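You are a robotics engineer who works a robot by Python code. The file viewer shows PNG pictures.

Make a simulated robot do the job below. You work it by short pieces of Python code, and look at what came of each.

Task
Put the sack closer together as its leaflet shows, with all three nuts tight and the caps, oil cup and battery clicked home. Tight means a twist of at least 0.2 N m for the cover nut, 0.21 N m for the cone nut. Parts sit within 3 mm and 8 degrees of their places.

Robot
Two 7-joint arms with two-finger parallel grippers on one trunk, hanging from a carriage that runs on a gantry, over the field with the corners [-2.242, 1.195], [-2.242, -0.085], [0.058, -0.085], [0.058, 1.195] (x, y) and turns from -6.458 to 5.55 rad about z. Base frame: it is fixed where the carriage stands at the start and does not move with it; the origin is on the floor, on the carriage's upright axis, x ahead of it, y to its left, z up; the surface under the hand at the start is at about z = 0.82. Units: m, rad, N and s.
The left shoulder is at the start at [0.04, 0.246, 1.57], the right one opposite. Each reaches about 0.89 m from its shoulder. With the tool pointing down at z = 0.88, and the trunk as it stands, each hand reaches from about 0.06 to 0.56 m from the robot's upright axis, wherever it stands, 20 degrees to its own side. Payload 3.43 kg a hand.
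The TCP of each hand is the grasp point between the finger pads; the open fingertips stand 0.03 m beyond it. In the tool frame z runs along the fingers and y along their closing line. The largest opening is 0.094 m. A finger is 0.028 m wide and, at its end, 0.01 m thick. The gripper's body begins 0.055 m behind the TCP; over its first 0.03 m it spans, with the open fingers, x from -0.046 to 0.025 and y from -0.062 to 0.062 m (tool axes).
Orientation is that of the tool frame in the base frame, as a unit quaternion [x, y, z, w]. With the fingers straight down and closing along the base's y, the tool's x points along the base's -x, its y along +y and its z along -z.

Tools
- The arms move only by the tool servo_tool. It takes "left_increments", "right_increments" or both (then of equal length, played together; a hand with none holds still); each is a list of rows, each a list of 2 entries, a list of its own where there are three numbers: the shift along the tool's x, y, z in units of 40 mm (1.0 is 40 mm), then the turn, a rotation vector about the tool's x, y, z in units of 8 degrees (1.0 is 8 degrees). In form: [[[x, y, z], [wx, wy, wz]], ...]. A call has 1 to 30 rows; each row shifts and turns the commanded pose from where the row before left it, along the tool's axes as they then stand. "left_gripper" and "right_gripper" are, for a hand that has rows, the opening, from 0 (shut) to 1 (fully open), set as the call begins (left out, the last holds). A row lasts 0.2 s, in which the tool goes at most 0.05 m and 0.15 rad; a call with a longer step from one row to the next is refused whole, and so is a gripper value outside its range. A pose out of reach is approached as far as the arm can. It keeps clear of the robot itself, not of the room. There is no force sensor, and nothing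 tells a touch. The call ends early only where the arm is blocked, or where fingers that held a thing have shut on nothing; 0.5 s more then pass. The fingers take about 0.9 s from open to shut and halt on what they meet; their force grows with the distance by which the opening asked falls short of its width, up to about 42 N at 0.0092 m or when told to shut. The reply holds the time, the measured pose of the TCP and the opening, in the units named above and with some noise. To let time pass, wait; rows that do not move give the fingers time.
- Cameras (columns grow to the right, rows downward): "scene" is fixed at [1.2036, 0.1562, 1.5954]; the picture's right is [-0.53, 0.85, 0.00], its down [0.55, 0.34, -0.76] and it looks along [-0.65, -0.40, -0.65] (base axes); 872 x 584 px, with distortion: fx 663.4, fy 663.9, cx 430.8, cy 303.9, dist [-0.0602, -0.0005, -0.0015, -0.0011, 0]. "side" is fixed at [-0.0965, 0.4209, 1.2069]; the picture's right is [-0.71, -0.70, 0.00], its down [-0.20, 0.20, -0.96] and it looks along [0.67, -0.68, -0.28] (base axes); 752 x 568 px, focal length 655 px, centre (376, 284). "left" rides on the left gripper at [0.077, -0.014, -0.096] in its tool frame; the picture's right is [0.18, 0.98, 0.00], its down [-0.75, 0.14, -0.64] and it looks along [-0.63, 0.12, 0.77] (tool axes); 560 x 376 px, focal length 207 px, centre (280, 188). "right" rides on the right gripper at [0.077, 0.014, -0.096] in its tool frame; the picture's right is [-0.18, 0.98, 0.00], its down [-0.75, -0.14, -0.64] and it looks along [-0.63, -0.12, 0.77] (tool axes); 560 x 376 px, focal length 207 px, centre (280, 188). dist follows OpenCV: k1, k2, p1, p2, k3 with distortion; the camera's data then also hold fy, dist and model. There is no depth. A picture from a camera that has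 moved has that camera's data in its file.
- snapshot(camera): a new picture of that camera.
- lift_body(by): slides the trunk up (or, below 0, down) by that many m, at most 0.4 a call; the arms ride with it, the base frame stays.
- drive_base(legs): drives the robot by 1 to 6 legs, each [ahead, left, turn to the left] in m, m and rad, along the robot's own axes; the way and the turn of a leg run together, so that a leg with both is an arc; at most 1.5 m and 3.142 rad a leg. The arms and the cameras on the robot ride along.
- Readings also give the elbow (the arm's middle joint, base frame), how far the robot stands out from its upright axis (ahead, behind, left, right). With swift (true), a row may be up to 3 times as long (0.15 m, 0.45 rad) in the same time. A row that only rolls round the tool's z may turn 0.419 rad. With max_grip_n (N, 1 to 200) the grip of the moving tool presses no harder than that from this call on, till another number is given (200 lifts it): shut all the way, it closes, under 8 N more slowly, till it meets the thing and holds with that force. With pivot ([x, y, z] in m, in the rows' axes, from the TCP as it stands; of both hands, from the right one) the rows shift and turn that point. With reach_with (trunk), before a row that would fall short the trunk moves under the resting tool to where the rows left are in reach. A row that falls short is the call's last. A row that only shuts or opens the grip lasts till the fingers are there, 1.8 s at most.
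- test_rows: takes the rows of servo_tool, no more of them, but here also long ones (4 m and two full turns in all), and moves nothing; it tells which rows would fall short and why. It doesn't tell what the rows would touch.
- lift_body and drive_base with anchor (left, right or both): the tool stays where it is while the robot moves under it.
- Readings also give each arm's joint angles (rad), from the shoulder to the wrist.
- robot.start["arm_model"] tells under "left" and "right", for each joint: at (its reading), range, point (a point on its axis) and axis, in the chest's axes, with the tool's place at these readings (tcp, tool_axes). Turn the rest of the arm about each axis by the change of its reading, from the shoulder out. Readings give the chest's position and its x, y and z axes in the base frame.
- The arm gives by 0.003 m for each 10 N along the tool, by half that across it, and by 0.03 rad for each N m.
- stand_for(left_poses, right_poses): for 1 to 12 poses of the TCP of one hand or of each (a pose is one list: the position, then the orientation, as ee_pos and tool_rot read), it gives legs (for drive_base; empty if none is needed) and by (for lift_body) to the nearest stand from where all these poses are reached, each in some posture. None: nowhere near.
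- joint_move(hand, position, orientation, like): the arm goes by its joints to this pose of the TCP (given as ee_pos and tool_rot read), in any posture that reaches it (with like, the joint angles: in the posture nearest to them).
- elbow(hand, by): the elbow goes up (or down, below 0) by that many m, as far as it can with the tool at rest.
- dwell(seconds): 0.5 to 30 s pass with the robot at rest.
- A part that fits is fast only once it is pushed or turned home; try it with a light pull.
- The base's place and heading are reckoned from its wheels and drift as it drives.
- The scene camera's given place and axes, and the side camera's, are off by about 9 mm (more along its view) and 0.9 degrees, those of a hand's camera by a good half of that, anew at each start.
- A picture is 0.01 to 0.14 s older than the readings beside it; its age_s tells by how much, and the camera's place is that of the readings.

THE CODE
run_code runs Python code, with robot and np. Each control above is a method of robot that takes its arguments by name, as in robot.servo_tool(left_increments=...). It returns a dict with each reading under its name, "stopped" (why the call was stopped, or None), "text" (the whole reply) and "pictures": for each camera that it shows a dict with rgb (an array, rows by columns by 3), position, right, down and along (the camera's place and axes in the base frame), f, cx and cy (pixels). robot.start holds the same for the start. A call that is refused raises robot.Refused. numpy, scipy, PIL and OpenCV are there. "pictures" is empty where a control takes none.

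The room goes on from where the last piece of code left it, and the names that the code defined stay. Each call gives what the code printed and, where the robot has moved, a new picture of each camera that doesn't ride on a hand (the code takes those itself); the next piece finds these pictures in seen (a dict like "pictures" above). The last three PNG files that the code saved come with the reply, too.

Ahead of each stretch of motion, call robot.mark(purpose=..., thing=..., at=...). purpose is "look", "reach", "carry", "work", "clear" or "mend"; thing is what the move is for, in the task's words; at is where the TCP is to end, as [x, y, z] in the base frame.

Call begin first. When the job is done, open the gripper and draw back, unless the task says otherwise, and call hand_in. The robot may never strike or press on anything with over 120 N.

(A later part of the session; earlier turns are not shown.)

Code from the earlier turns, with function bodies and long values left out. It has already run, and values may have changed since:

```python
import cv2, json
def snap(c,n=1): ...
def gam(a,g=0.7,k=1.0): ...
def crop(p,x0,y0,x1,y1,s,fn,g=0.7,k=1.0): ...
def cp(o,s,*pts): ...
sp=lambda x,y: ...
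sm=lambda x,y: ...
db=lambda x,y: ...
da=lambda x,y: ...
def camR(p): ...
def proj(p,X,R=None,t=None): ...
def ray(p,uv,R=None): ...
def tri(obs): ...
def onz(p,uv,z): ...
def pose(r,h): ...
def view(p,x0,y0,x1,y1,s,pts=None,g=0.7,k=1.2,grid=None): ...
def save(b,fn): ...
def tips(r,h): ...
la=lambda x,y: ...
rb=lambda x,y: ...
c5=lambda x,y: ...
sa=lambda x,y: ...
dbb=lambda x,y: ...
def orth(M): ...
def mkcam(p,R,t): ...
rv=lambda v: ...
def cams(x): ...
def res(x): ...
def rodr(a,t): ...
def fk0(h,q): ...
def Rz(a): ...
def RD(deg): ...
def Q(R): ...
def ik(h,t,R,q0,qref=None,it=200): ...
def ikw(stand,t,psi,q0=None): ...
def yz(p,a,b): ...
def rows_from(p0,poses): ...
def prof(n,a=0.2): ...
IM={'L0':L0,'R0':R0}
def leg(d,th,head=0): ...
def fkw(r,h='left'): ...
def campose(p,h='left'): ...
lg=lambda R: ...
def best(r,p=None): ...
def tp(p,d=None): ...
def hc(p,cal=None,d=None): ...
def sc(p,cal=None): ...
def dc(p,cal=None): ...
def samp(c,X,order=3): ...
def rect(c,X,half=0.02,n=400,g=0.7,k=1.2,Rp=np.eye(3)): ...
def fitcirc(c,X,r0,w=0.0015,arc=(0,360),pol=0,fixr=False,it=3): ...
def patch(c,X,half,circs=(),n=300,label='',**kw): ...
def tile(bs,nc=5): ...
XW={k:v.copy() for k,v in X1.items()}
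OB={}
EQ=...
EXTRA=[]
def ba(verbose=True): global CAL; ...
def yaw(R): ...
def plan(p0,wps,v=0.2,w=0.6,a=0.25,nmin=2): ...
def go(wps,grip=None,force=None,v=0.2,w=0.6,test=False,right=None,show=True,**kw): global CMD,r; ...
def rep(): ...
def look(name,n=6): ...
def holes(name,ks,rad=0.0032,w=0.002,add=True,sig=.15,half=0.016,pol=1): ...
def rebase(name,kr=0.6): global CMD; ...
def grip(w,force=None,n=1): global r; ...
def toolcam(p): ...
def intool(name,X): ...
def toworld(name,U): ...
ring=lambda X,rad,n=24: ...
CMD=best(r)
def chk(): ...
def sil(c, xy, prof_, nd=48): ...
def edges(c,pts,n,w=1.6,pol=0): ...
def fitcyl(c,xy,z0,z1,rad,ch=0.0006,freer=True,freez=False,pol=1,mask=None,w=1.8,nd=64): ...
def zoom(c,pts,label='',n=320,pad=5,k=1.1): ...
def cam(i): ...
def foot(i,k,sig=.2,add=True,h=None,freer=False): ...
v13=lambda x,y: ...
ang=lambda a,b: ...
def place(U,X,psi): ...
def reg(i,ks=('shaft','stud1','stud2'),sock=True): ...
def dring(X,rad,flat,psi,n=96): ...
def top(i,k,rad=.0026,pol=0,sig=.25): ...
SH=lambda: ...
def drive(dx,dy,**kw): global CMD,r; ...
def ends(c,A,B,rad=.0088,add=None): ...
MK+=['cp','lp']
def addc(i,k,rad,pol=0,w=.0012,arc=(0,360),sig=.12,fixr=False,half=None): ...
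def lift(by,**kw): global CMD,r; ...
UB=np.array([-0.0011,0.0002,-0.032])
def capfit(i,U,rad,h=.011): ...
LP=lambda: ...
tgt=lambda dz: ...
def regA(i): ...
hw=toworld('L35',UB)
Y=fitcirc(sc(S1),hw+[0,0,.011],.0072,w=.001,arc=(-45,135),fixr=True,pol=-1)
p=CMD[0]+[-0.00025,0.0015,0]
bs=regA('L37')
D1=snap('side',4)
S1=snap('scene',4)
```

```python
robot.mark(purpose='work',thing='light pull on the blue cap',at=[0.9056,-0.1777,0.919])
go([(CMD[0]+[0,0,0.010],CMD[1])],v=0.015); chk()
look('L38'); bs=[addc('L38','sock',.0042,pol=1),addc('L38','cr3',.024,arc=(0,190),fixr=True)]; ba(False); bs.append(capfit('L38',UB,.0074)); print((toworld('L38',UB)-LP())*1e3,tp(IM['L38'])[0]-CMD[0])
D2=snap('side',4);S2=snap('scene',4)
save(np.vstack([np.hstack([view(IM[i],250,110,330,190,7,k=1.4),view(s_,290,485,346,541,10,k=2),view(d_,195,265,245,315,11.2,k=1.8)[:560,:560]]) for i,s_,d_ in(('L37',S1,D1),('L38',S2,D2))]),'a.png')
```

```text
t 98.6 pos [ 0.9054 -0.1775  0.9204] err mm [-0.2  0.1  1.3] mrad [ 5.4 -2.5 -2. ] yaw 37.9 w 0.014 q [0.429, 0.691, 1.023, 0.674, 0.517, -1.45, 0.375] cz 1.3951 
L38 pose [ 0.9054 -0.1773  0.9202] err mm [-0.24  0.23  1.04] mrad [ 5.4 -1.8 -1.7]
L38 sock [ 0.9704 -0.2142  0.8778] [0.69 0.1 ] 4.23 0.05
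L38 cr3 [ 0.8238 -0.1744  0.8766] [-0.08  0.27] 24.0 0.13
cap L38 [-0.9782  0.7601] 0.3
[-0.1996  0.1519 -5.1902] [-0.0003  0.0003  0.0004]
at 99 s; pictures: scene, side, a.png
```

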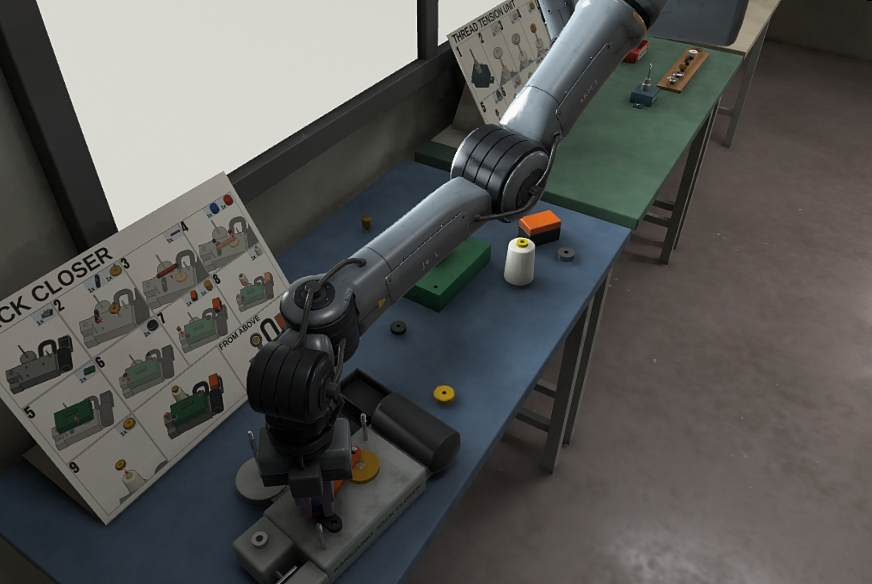

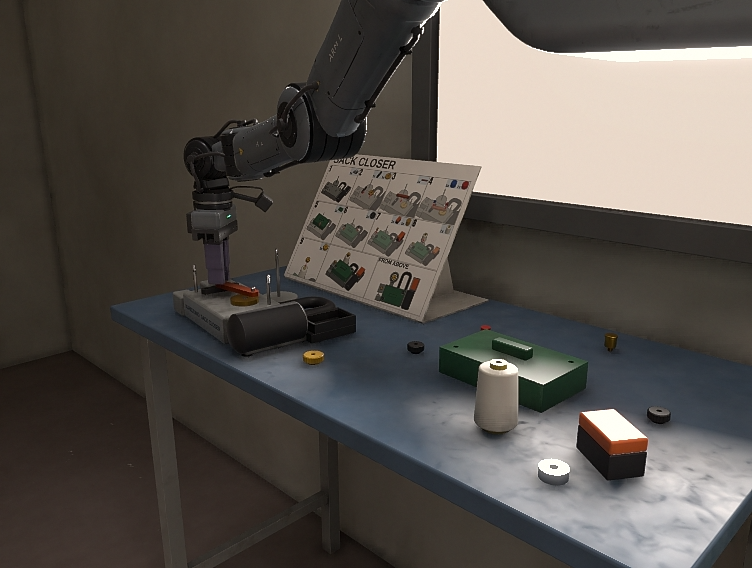

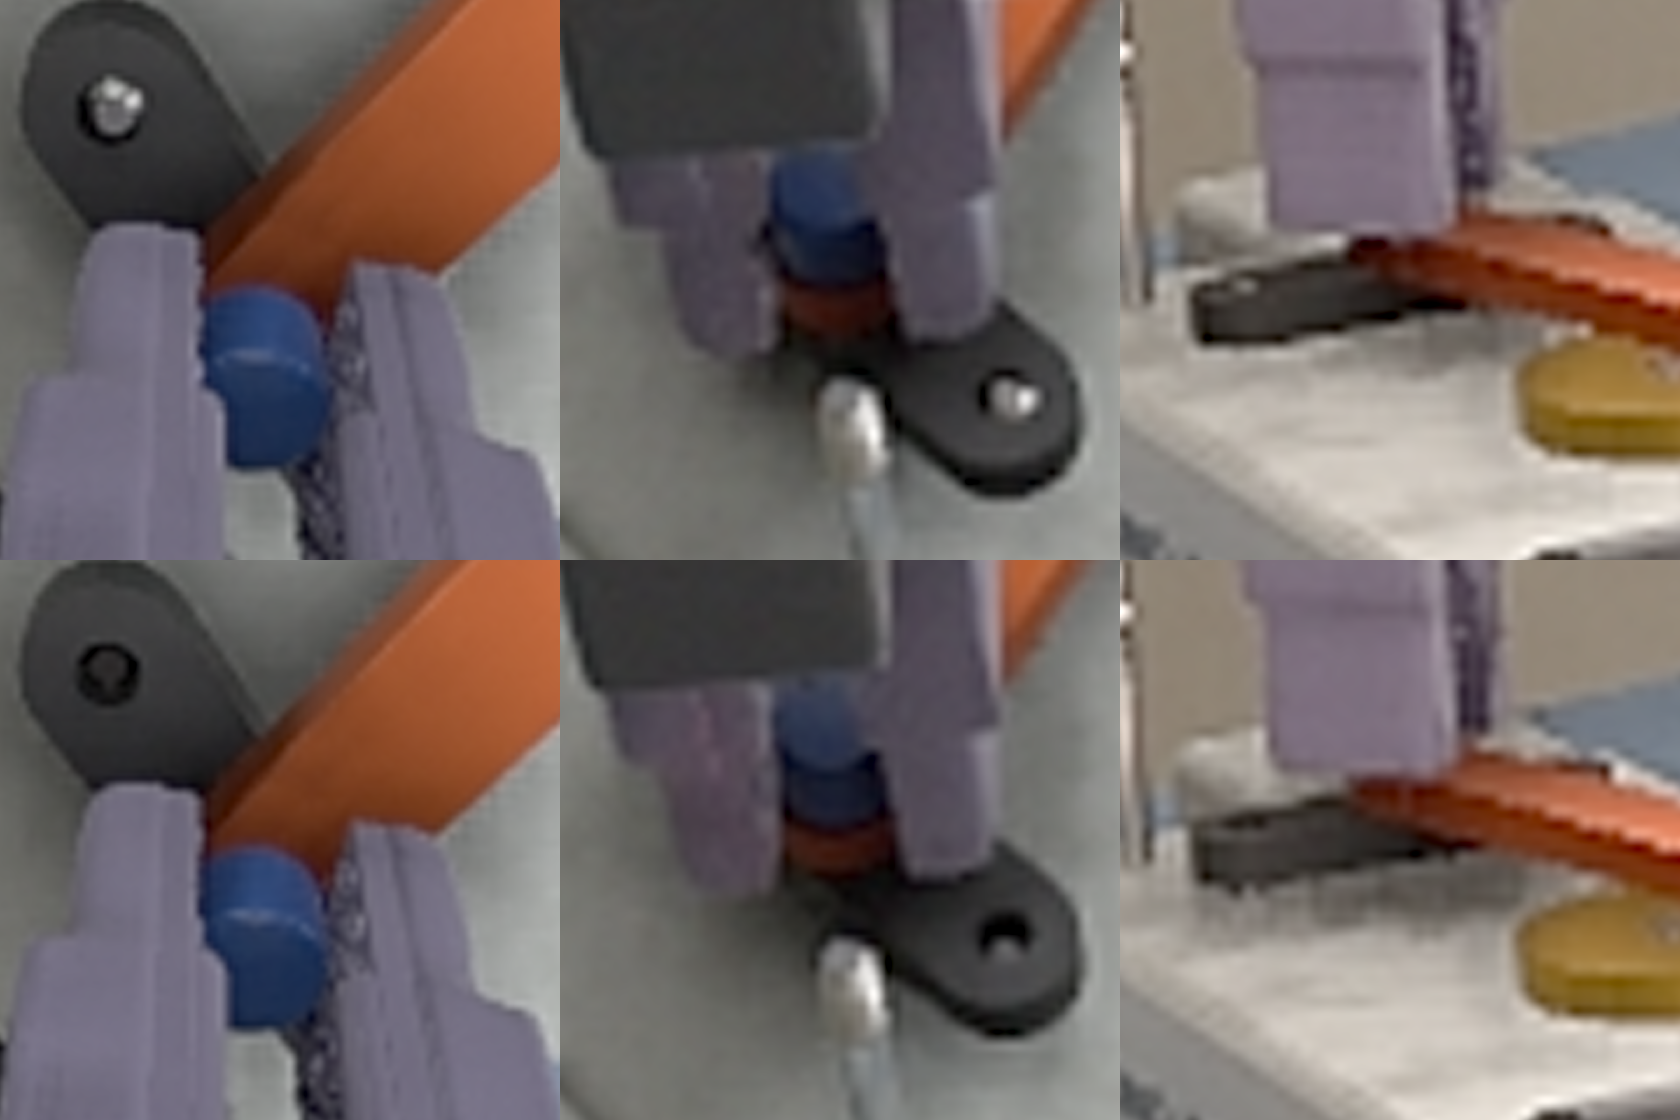

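```python
go([(CMD[0]+[0,0,-0.005],CMD[1])],v=0.015); chk()
robot.mark(purpose='clear',thing='blue cap',at=[0.89,-0.17,0.947])
grip(0.036,12)
rd=XW['red']
robot.mark(purpose='reach',thing='red cap (step 4)',at=[float(rd[0]),float(rd[1]),0.851])
wp=[(CMD[0]+[0,0,0.022],CMD[1]),([0.86,-0.185,0.962],RD(38)),([0.76,-0.21,0.963],RD(38)),([0.6,-0.30,0.925],RD(38)),([0.53,-0.40,0.895],RD(38)),([rd[0],rd[1],0.878],RD(38))]
if go(wp+[([rd[0],rd[1],0.849],RD(38))],test=True):
    go(wp); chk(); look('L39')
    S1=snap('scene',8); IM['S4']=S1
    save(view(IM['L39'],0,0,560,280,3,k=1.0),'a.png')
    save(tile([addc('L39','red',.0085,w=.002)],1),'b.png')
```

```text
t 99.6 pos [ 0.9061 -0.1771  0.916 ] err mm [0.4 0.4 1.8] mrad [ 2.7  0.9 -2. ] yaw 37.9 w 0.014 q [0.438, 0.7, 1.028, 0.646, 0.504, -1.435, 0.382] cz 1.3952 
t 100.3 pos [ 0.9066 -0.1775  0.9159] err mm [0.9 0.1 1.7] mrad [ 2.6  1.1 -1.5] yaw 37.9 w 0.036 q [0.44, 0.702, 1.028, 0.641, 0.503, -1.433, 0.384] cz 1.3951 
16 every row is in reach
t 104.0 pos [ 0.5149 -0.4472  0.8817] err mm [-0.6 -0.4  3.7] mrad [-0.6  1.3 -1.9] yaw 37.9 w 0.036 q [0.183, 0.122, 0.065, 1.459, 0.941, -1.705, 1.023] cz 1.3949 
L39 pose [ 0.5147 -0.4473  0.8812] err mm [-0.76 -0.46  3.2 ] mrad [-0.6  1.6 -2.5]
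L39 red [ 0.5158 -0.4477  0.83  ] [ 0.31 -0.86] 8.3 0.11
at 104 s; pictures: scene, side, a.png, b.png
```

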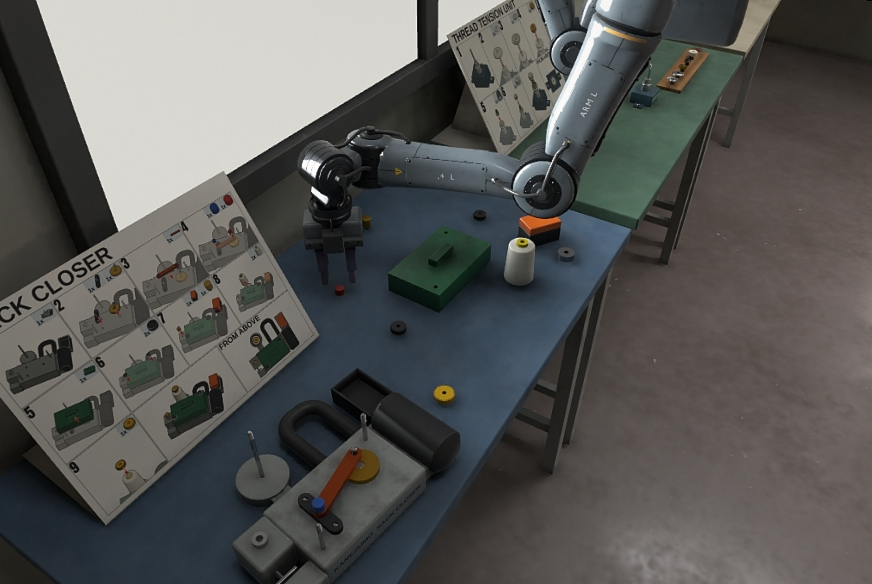

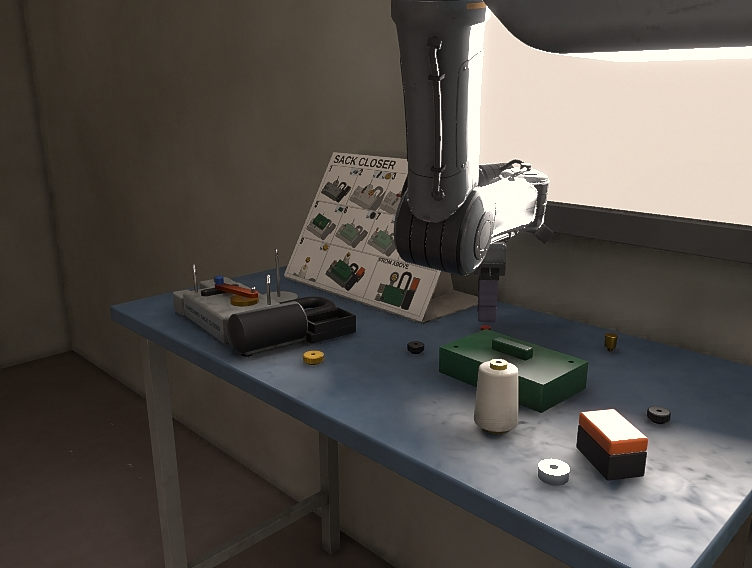

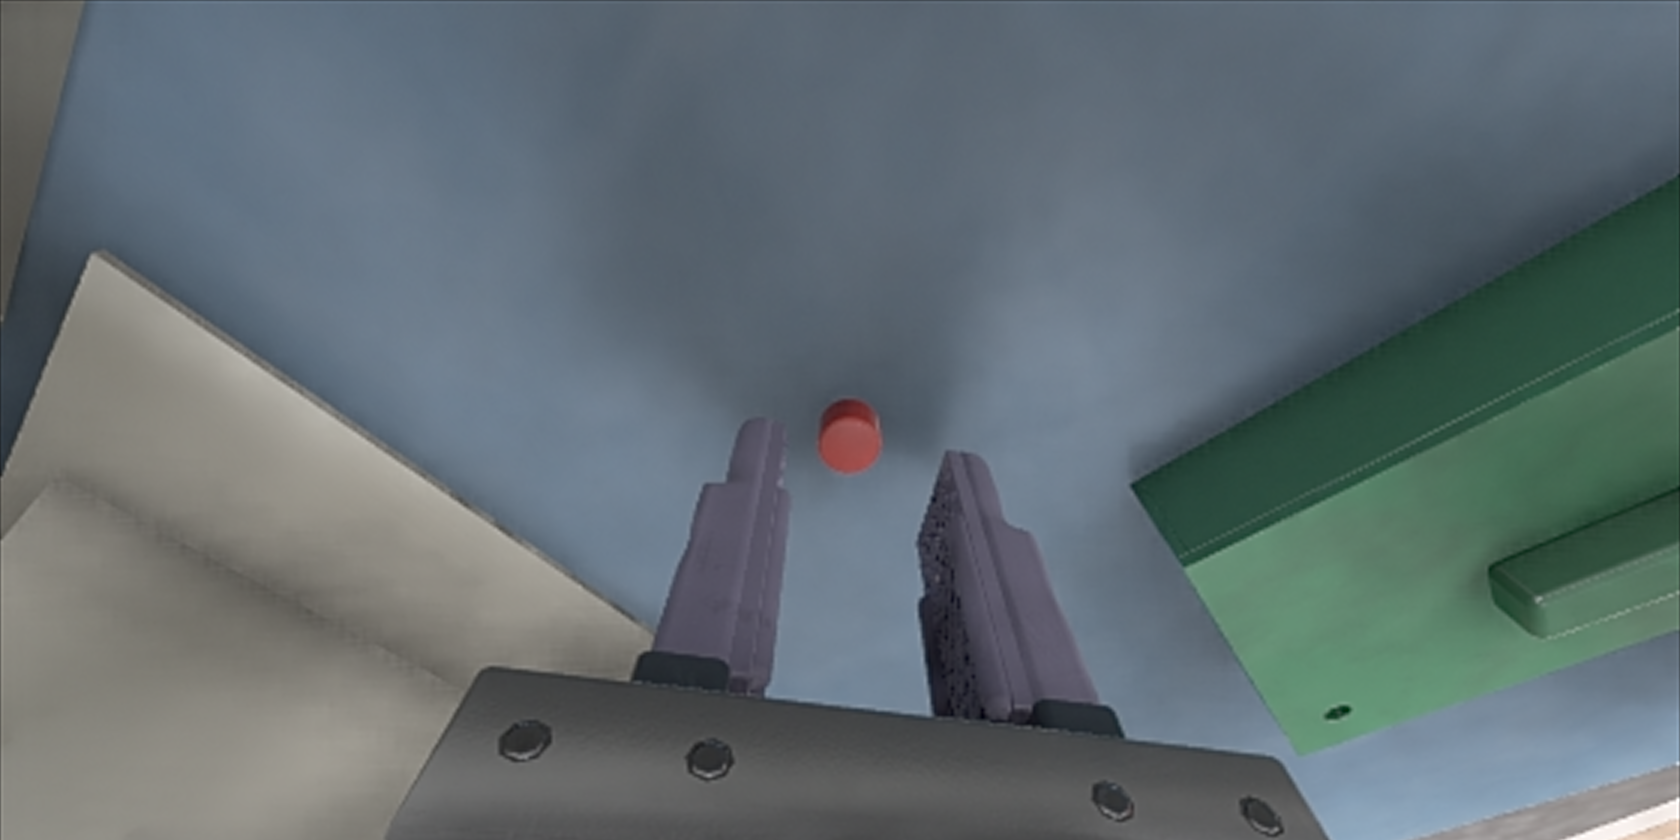

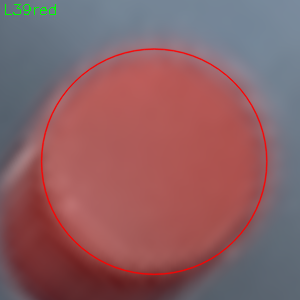

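```python
addc('L39','covh_near',.0036,pol=1,w=.002,sig=.2); OB['L39','cov4']=(np.array([1184,567])/3,.4); EQ.append(['red','blue'])
ba(False); rebase('L39'); rd=XW['red']; print(rd)
go([([rd[0],rd[1],0.865],RD(38)),([rd[0],rd[1],0.8507],RD(38))],v=0.05); chk()
grip(0,12)
look('L40'); OB['L40','cov4']=(proj(cam('L40'),XW['cov4']),3)
U=intool('L40',XW['red']); UR=np.array([U[0],0.0002,U[2]-.011]); print(UR); b=capfit('L40',UR,.0085)
save(np.hstack([b,zoom(cam('L40'),proj(cam('L40'),np.array([XW['cov4'],XW['cov4']-[0,0,.0385]])),n=300)]),'a.png')
wp=[(CMD[0]+[0.002,0.005,0.025],CMD[1]),([0.56,-0.36,0.905],RD(38)),([0.66,-0.26,0.94],RD(38)),([0.75,-0.21,0.963],RD(38)),([0.805,-0.192,0.962],RD(38)),([0.8195,-0.188,0.945],RD(38))]
go(wp,v=.16,test=True)
```

```text
L39 covh_near [ 0.4527 -0.2857  0.8585] [-0.52  0.51] 3.65 0.16
[ 0.5158 -0.4473  0.8301]
t 105.1 pos [ 0.5156 -0.4471  0.8507] err mm [-0.2  0.2 -0. ] mrad [-2.8  2.8 -1.3] yaw 37.9 w 0.036 q [0.206, 0.04, 0.168, 1.368, 0.901, -1.58, 0.974] cz 1.395 
t 107.2 pos [ 0.5168 -0.4462  0.8503] err mm [ 1.   1.2 -0.4] mrad [ 0.8 -1.  -3.1] yaw 37.8 w 0.0162 q [0.204, 0.042, 0.162, 1.368, 0.902, -1.581, 0.977] cz 1.3949 
L40 pose [ 0.5165 -0.4467  0.85  ] err mm [ 0.64  0.61 -0.73] mrad [ 0.2 -0.  -2.9]
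[-0.0009  0.0002 -0.0309]
cap L40 [-1.3736  0.5452] 0.2
16 every row is in reach
at 107 s; pictures: scene, side, a.png
```

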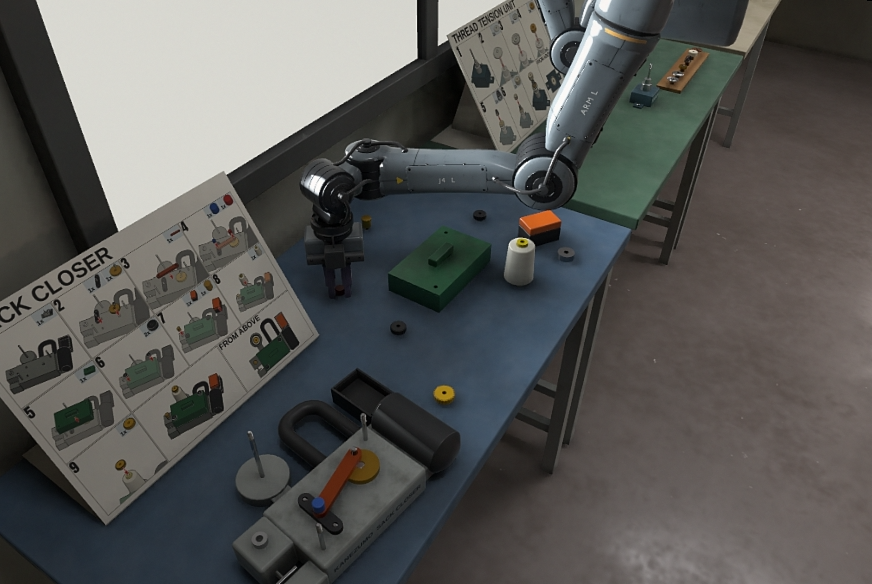

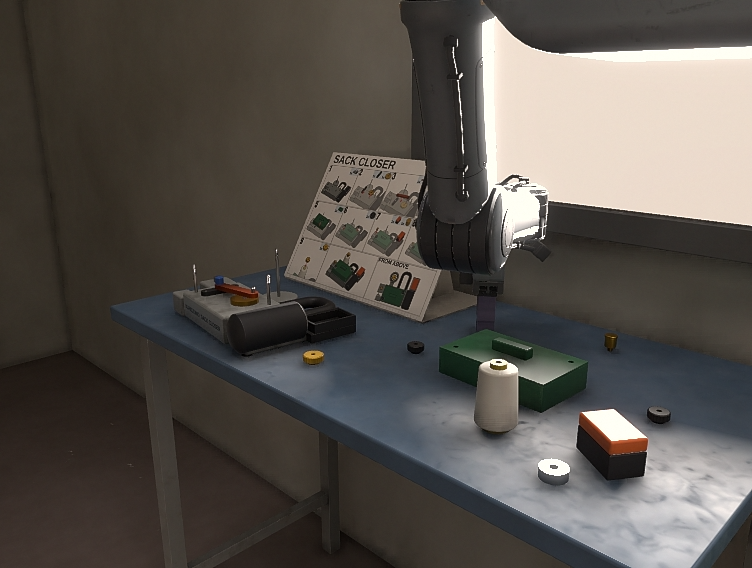

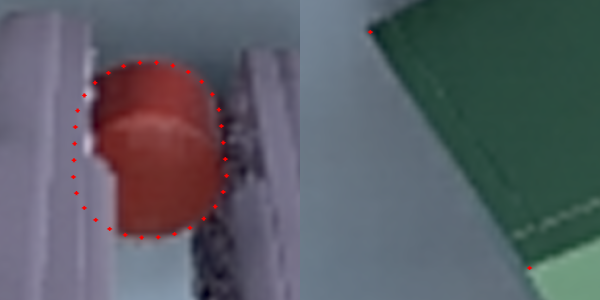

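```python
UR=np.array([-0.00115,0.0002,-0.0313])
robot.mark(purpose='carry',thing='red cap onto the crank pin',at=[0.8185,-0.188,0.915])
go(wp,v=.16); chk()
look('L41'); S1=snap('scene',6)
bs=[addc('L41','sock',.0042,pol=1),addc('L41','lv2',.0034,pol=1,arc=(-100,100),fixr=True,w=.001,sig=.4),capfit('L41',UR,.0085)]
save(view(IM['L41'],40,20,520,270,3.5,proj(hc(IM['L41']),np.array([XW[k] for k in MK])),k=1.0),'a.png')
bs+=[patch(cam('L41'),XW[k],.008,[(XW[k],.003)]) for k in('stud2','spin','cp2')]
save(tile(bs,6),'b.png')
```

```text
t 111.0 pos [ 0.8214 -0.1853  0.9448] err mm [ 1.9  2.7 -0.2] mrad [ 0.2 -0.1 -3. ] yaw 37.8 w 0.0162 q [0.169, 0.459, 0.911, 1.246, 0.754, -1.768, 0.319] cz 1.3955 
L41 pose [ 0.821  -0.1851  0.9447] err mm [ 1.53  2.86 -0.26] mrad [-0.2  0.8 -3.1]
L41 sock [ 0.9697 -0.2141  0.8778] [-0.03  0.21] 4.17 0.08
L41 lv2 [ 0.9006 -0.203   0.8766] [-0.02  0.89] 3.4 0.08
cap L41 [-1.1122  0.4598] 0.25
at 111 s; pictures: scene, side, a.png, b.png
```

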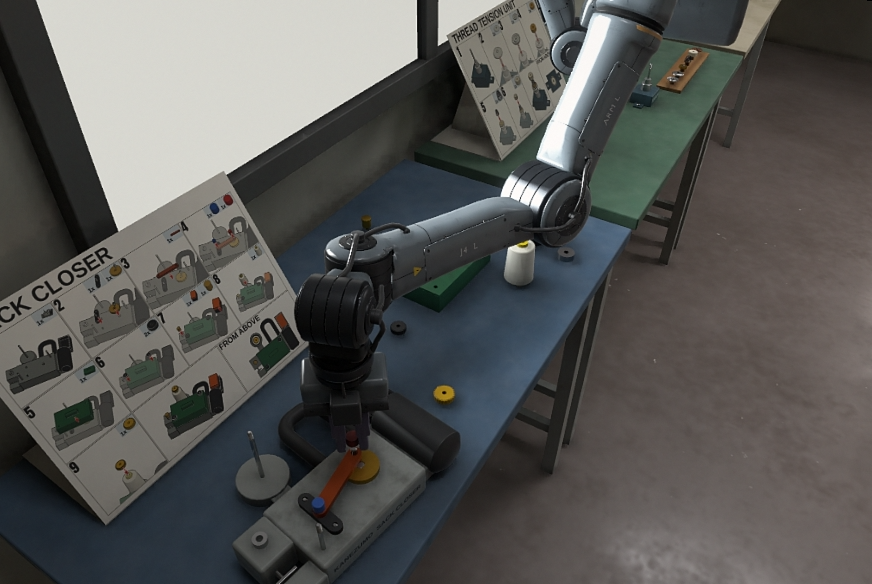

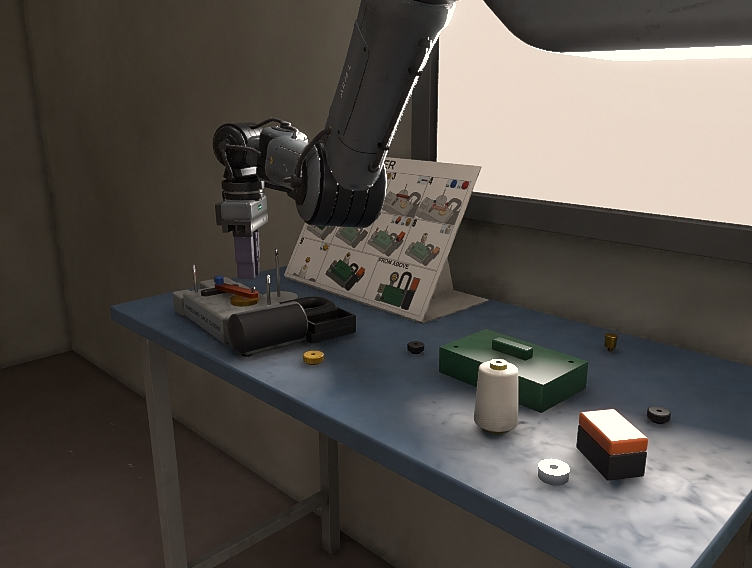

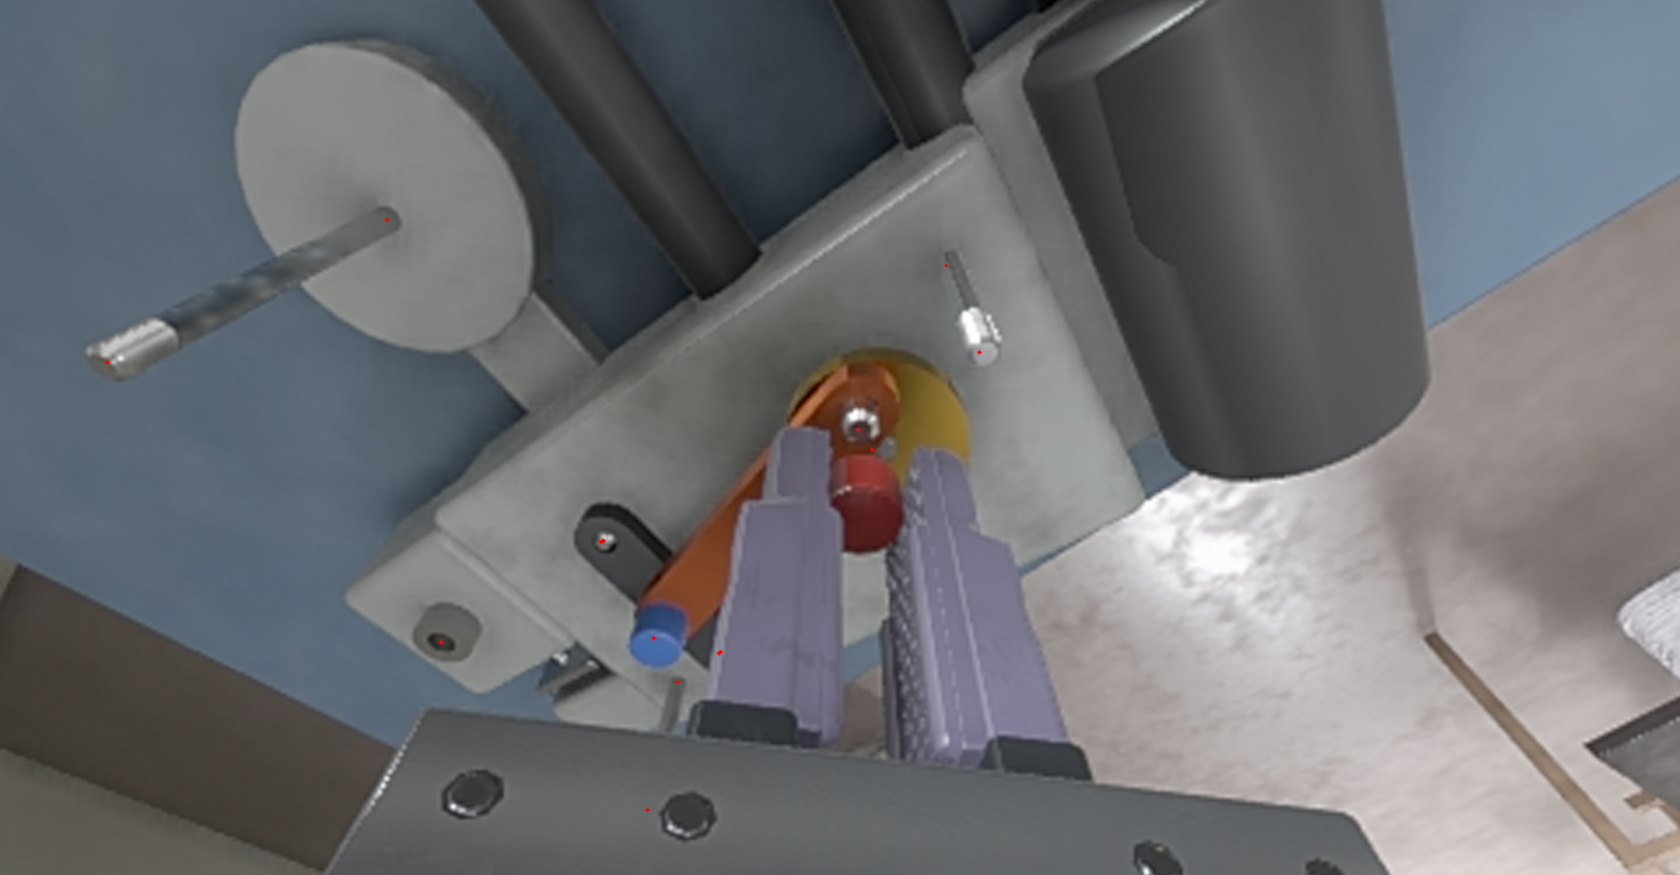

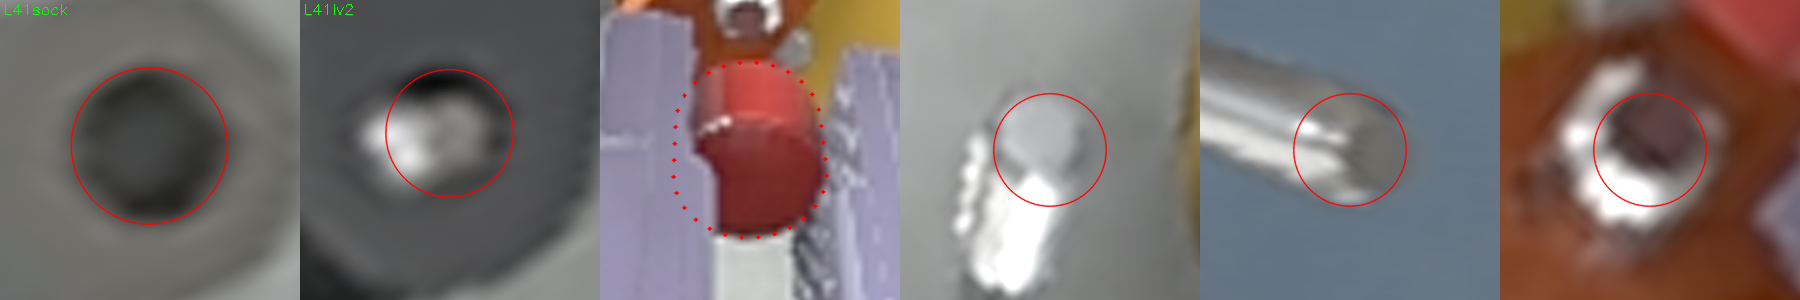

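```python
XW['cp3']=XW['cp2']+[.0005,.0009,0]; EQ.append(['cp','cp3'])
def man(i,k,dx,dy,sig=.25): OB[i,k]=(proj(cam(i),XW[k]+[dx*1e-3,dy*1e-3,0]),sig)
man('L41','stud2',-0.4,0.85); addc('L41','cp3',.0026,pol=1,w=.001,arc=(100,350),fixr=True)
XW['cr4']=XW['cr3'].copy(); EQ.append(['cr3','cr4']); addc('S4','cr4',.024,arc=(0,200),fixr=True); addc('L41','cr4',.024,arc=(60,150),fixr=True,sig=.25)
ba(False); rebase('L41',0.3); print(XW['cp3'],XW['cr4'])
tgt=lambda dz:place(UR,XW['cp3']+[0,0,dz],38)
go([tgt(0.010),tgt(0.0028)],v=0.035); chk()
look('L42'); S1=snap('scene',6)
bs=[addc('L42','sock',.0042,pol=1),addc('L42','cr4',.024,arc=(80,150),fixr=True,sig=.4)]
bs+=[patch(cam('L42'),XW[k],.008,[(XW[k],.003)]) for k in('stud2','spin','lv2')]
hw=toworld('L42',UR); print((hw-XW['cp3'])*1e3)
bs.append(zoom(sc(S1),proj(sc(S1),np.vstack([ring(hw,.0085,16),ring(hw+[0,0,.011],.0085,16)])),n=300,k=2))
save(tile(bs,6),'b.png')
```

```text
L41 cp3 [ 0.8173 -0.188   0.8932] [-0.29  0.14] 2.6 0.05
S4 cr4 [ 0.8237 -0.1746  0.8766] [-0.18  0.1 ] 24.0 0.1
L41 cr4 [ 0.8232 -0.1742  0.8766] [-0.64  0.49] 24.0 0.49
[ 0.8175 -0.1886  0.8932] [ 0.8235 -0.1747  0.8766]
t 112.4 pos [ 0.818  -0.1908  0.9276] err mm [-0.5 -2.8  0.2] mrad [-0.1 -1.4 -2.1] yaw 37.9 w 0.0162 q [0.192, 0.435, 0.922, 1.215, 0.75, -1.716, 0.316] cz 1.3955 
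L42 pose [ 0.8179 -0.1906  0.9267] err mm [-0.63 -2.56 -0.6 ] mrad [-0.4 -1.4 -2. ]
L42 sock [ 0.9705 -0.2142  0.8778] [0.79 0.08] 4.11 0.08
L42 cr4 [ 0.8237 -0.1753  0.8766] [ 0.15 -0.66] 24.0 0.41
[-0.5917 -2.5715  2.2   ]
at 112 s; pictures: scene, side, b.png
```

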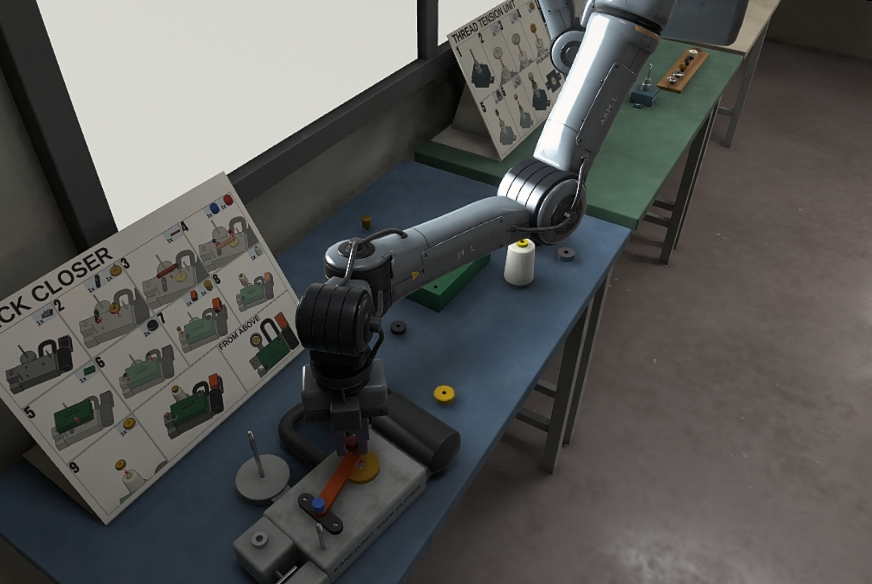

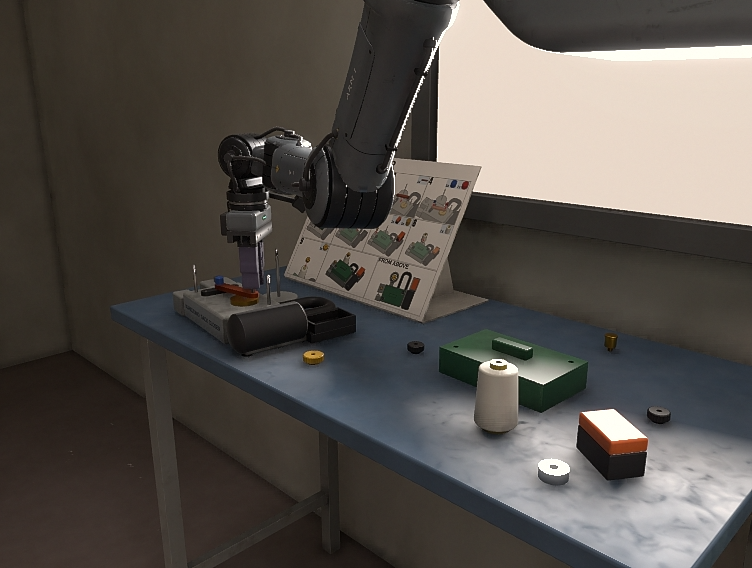

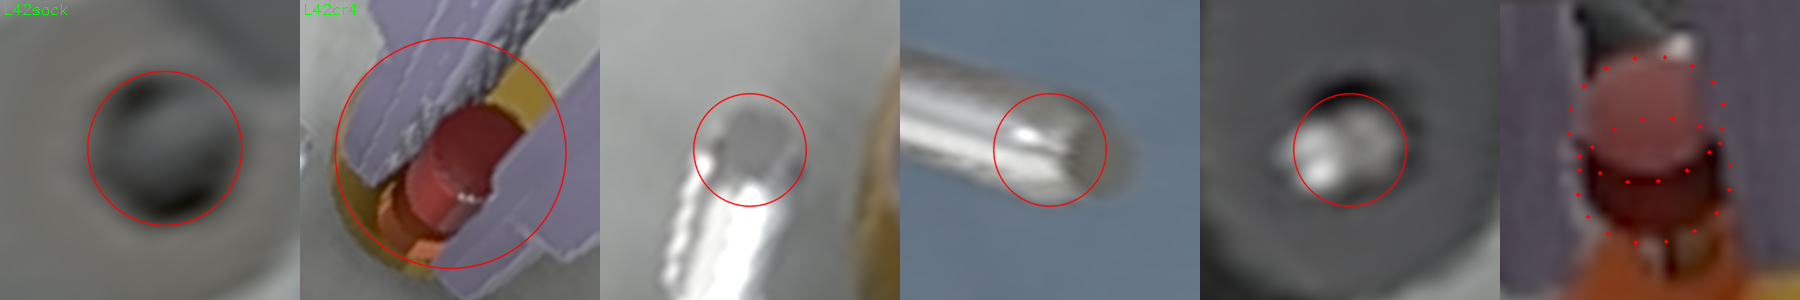

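```python
del OB['L42','cr4'],OB['L41','cr4']
man('L42','stud2',0.35,0.55); man('L42','spin',1.7,-0.15,.4); man('L41','spin',0.9,-0.3,.4)
ba(False); e=toworld('L42',UR)-XW['cp3']; print(e*1e3,XW['cp3'])
def nudge(dx,dy,dz,v=0.012,R=None,**kw):
    go([(CMD[0]+[dx,dy,dz],CMD[1] if R is None else R)],v=v,**kw); chk()
nudge(-e[0],-e[1],-0.0005)
look('L43'); S1=snap('scene',6)
def trackf(i,j,k,half=.005,sig=.2,n=60,maxs=.003):
    # find point k of picture j in picture i by matching top views
    cj=cam(j); Xj=onz(cj,OB[j,k][0],XW[k][2]); px=2*half/n
    T_=rect(cj,Xj,half,n,g=.6,k=1).astype(np.float32); m=int(maxs/px); I_=rect(cam(i),XW[k],half+m*px,n+2*m,g=.6,k=1).astype(np.float32)
    c=cv2.matchTemplate(I_,T_,cv2.TM_CCOEFF_NORMED); _,mx,_,(a,b)=cv2.minMaxLoc(c); d=np.array([a-m,-(b-m),0])*px
    OB[i,k]=(proj(cam(i),XW[k]+d),sig); print('track',i,k,np.round(d[:2]*1e3,2),round(mx,2))
for k in('stud2','spin','sock'): trackf('L43','L42',k,n=100,half=.006)
ba(False); hw=toworld('L43',UR); print((hw-XW['cp3'])*1e3)
Y=fitcirc(sc(S1),hw+[0,0,.011],.0082,w=.001,arc=(-20,110),fixr=True,pol=-1); print((Y[0]-XW['cp3'])*1e3)
save(np.hstack([zoom(sc(S1),proj(sc(S1),np.vstack([ring(hw,.0085,16),ring(hw+[0,0,.011],.0085,16)])),n=500,k=2,pad=10),zoom(cam('L43'),proj(cam('L43'),np.vstack([ring(hw,.0085,16),ring(XW['cp3']-[0,0,.009],.004,16)])),n=500,k=1.5,pad=15)]),'b.png')
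```

```text
[-0.7903 -2.6727  1.6595] [ 0.8175 -0.1886  0.8933]
t 113.1 pos [ 0.8182 -0.1874  0.927 ] err mm [-1.1 -2.1  0.2] mrad [ 0.2 -1.2 -2.1] yaw 37.9 w 0.0162 q [0.188, 0.435, 0.929, 1.216, 0.749, -1.716, 0.311] cz 1.3955 
L43 pose [ 0.8181 -0.1873  0.9267] err mm [-1.26 -1.92 -0.08] mrad [-0.4 -0.9 -1.5]
track L43 stud2 [-0.12  0.84] 0.97
track L43 spin [0.96 0.24] 0.98
track L43 sock [0.48 0.36] 0.83
[-0.271   0.29    1.5545]
[-1.7886 -0.5062 12.5545]
at 113 s; pictures: scene, side, b.png
```

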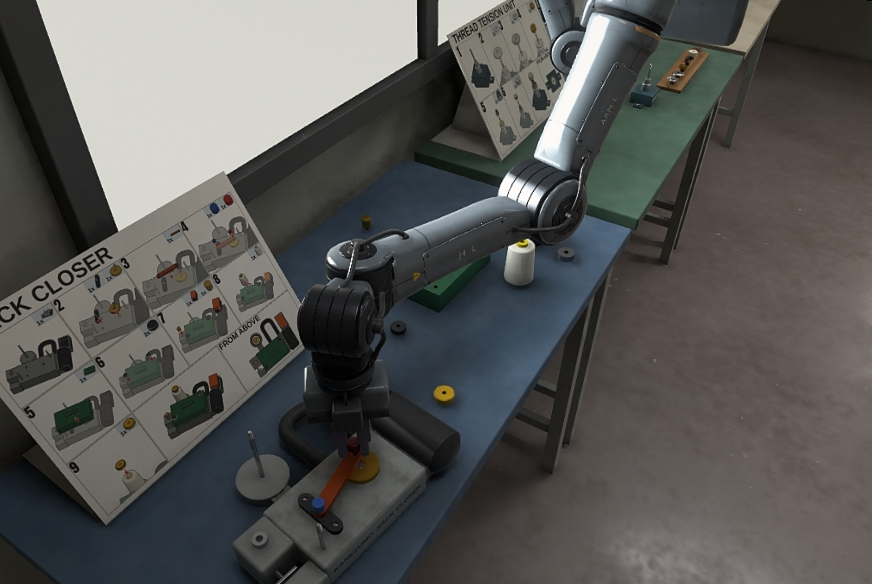

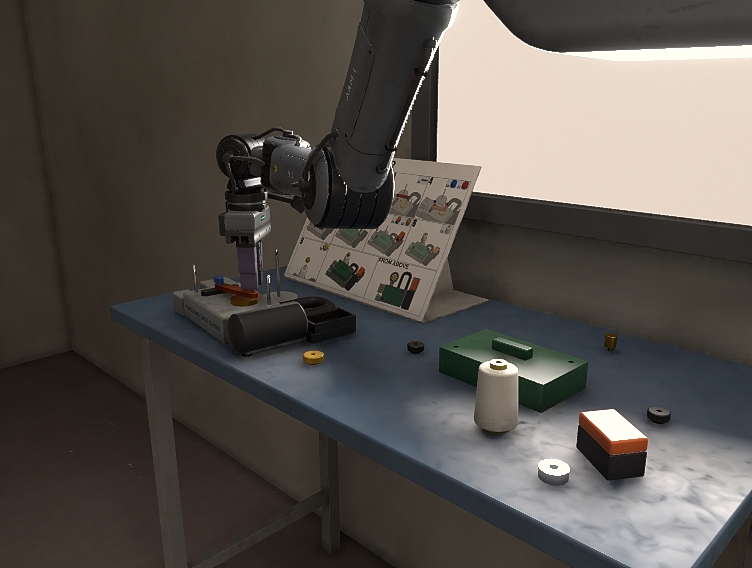

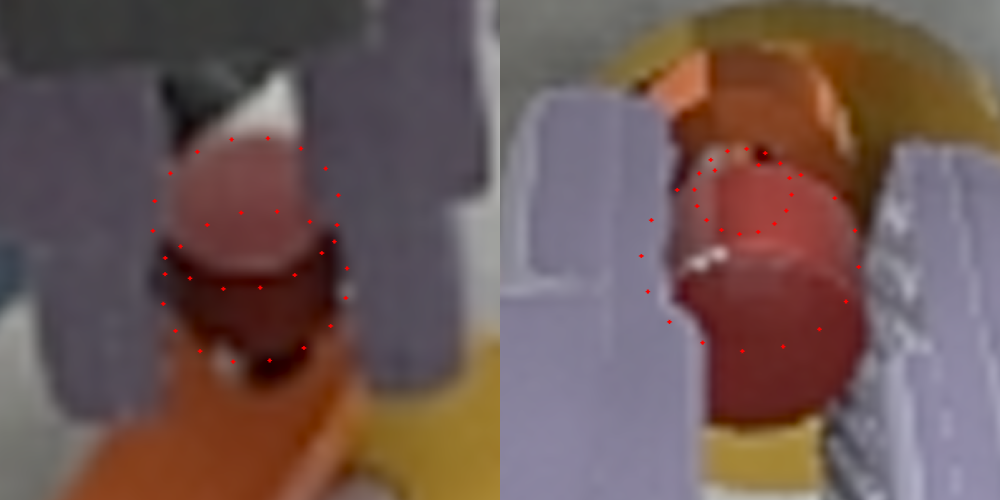

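```python
p=CMD[0]+[0.0004,-0.00015,0]
go([(p+[0,0,-0.0007],CMD[1]),(p+[0,0,-0.0055],CMD[1])],v=0.01); chk()
look('L44')
for k in('stud2','spin','sock'): trackf('L44','L43',k,n=100,half=.006)
ba(False); e=toworld('L44',UR)-XW['cp3']; print(e*1e3); bs=[capfit(i,UR,.0085) for i in('L43','L44')]
save(np.hstack(bs),'b.png')
```

```text
t 114.4 pos [ 0.8187 -0.1872  0.9201] err mm [-1.  -1.7 -1.3] mrad [ 0.1 -0.1 -2.6] yaw 37.9 w 0.0162 q [0.199, 0.429, 0.939, 1.196, 0.742, -1.691, 0.307] cz 1.3955 
L44 pose [ 0.8188 -0.1868  0.9196] err mm [-0.92 -1.35 -1.72] mrad [-0.4 -0.2 -1.7]
track L44 stud2 [0.  0.6] 0.97
track L44 spin [0.12 0.72] 0.98
track L44 sock [-0.24 -0.12] 0.92
[ 0.2533  0.5798 -4.982 ]
cap L43 [-1.1071  0.5417] 0.24
cap L44 [-1.22    0.4797] 0.25
at 114 s; pictures: scene, side, b.png
```

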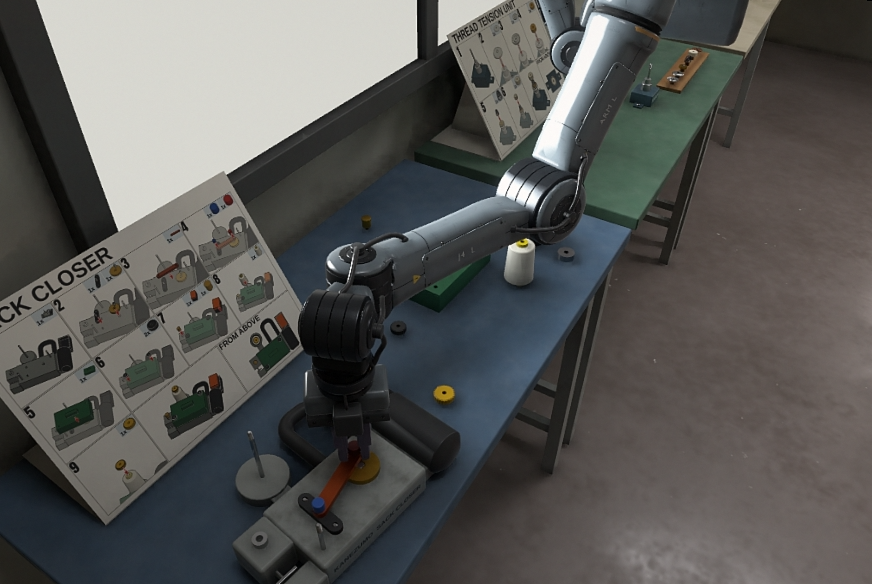

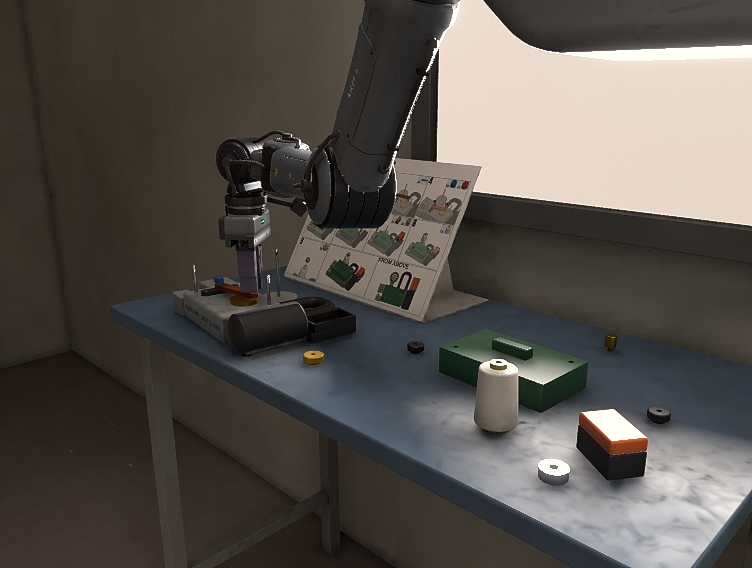

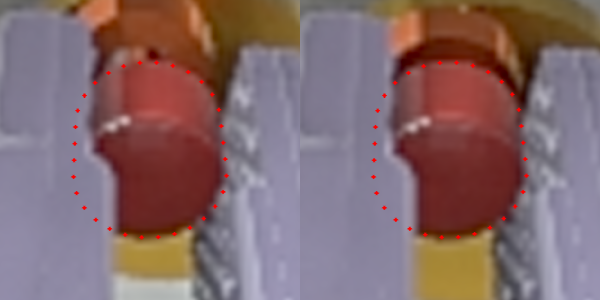

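```python
robot.mark(purpose='work',thing='press the red cap home',at=[0.8187,-0.1873,0.915])
nudge(0,-0.0002,-0.0115,force=30,grip=0)
look('L45'); D1=snap('side',4);S1=snap('scene',4)
for k in('stud2','spin','sock'): trackf('L45','L44',k,n=100,half=.006)
ba(False); print((toworld('L45',UR)-XW['cp3'])*1e3)
robot.mark(purpose='work',thing='light pull on the red cap',at=[0.8187,-0.1873,0.918])
nudge(0,0,0.0098,v=0.015)
look('L46'); D2=snap('side',4);S2=snap('scene',4)
save(np.vstack([np.hstack([view(IM[i],250,110,330,190,7,k=1.4),view(s_,330,430,386,486,10,k=2),view(d_,222,270,272,320,11.2,k=1.8)[:560,:560]]) for i,s_,d_ in(('L45',S1,D1),('L46',S2,D2))]),'a.png')
```

```text
t 115.8 pos [ 0.8195 -0.1875  0.9162] err mm [-0.2 -1.8  6.4] mrad [-1.   1.5 -1.6] yaw 37.9 w 0.0158 q [0.208, 0.428, 0.949, 1.18, 0.735, -1.676, 0.304] cz 1.3953 
L45 pose [ 0.8195 -0.1876  0.9156] err mm [-0.19 -1.89  5.79] mrad [-2.2  1.6 -2.3]
track L45 stud2 [0.   0.24] 0.98
track L45 spin [0.24 0.24] 0.97
track L45 sock [ 0.   -0.84] 0.92
[ 0.9215  0.1615 -9.0632]
t 117.1 pos [ 0.8188 -0.1866  0.9186] err mm [-0.9 -0.9 -1. ] mrad [-0.7 -1.6 -1.2] yaw 37.9 w 0.0155 q [0.201, 0.428, 0.942, 1.192, 0.74, -1.686, 0.307] cz 1.395 
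L46 pose [ 0.8187 -0.1868  0.9183] err mm [-1.06 -1.13 -1.36] mrad [-0.7 -1.  -1.7]
at 117 s; pictures: scene, side, a.png
```

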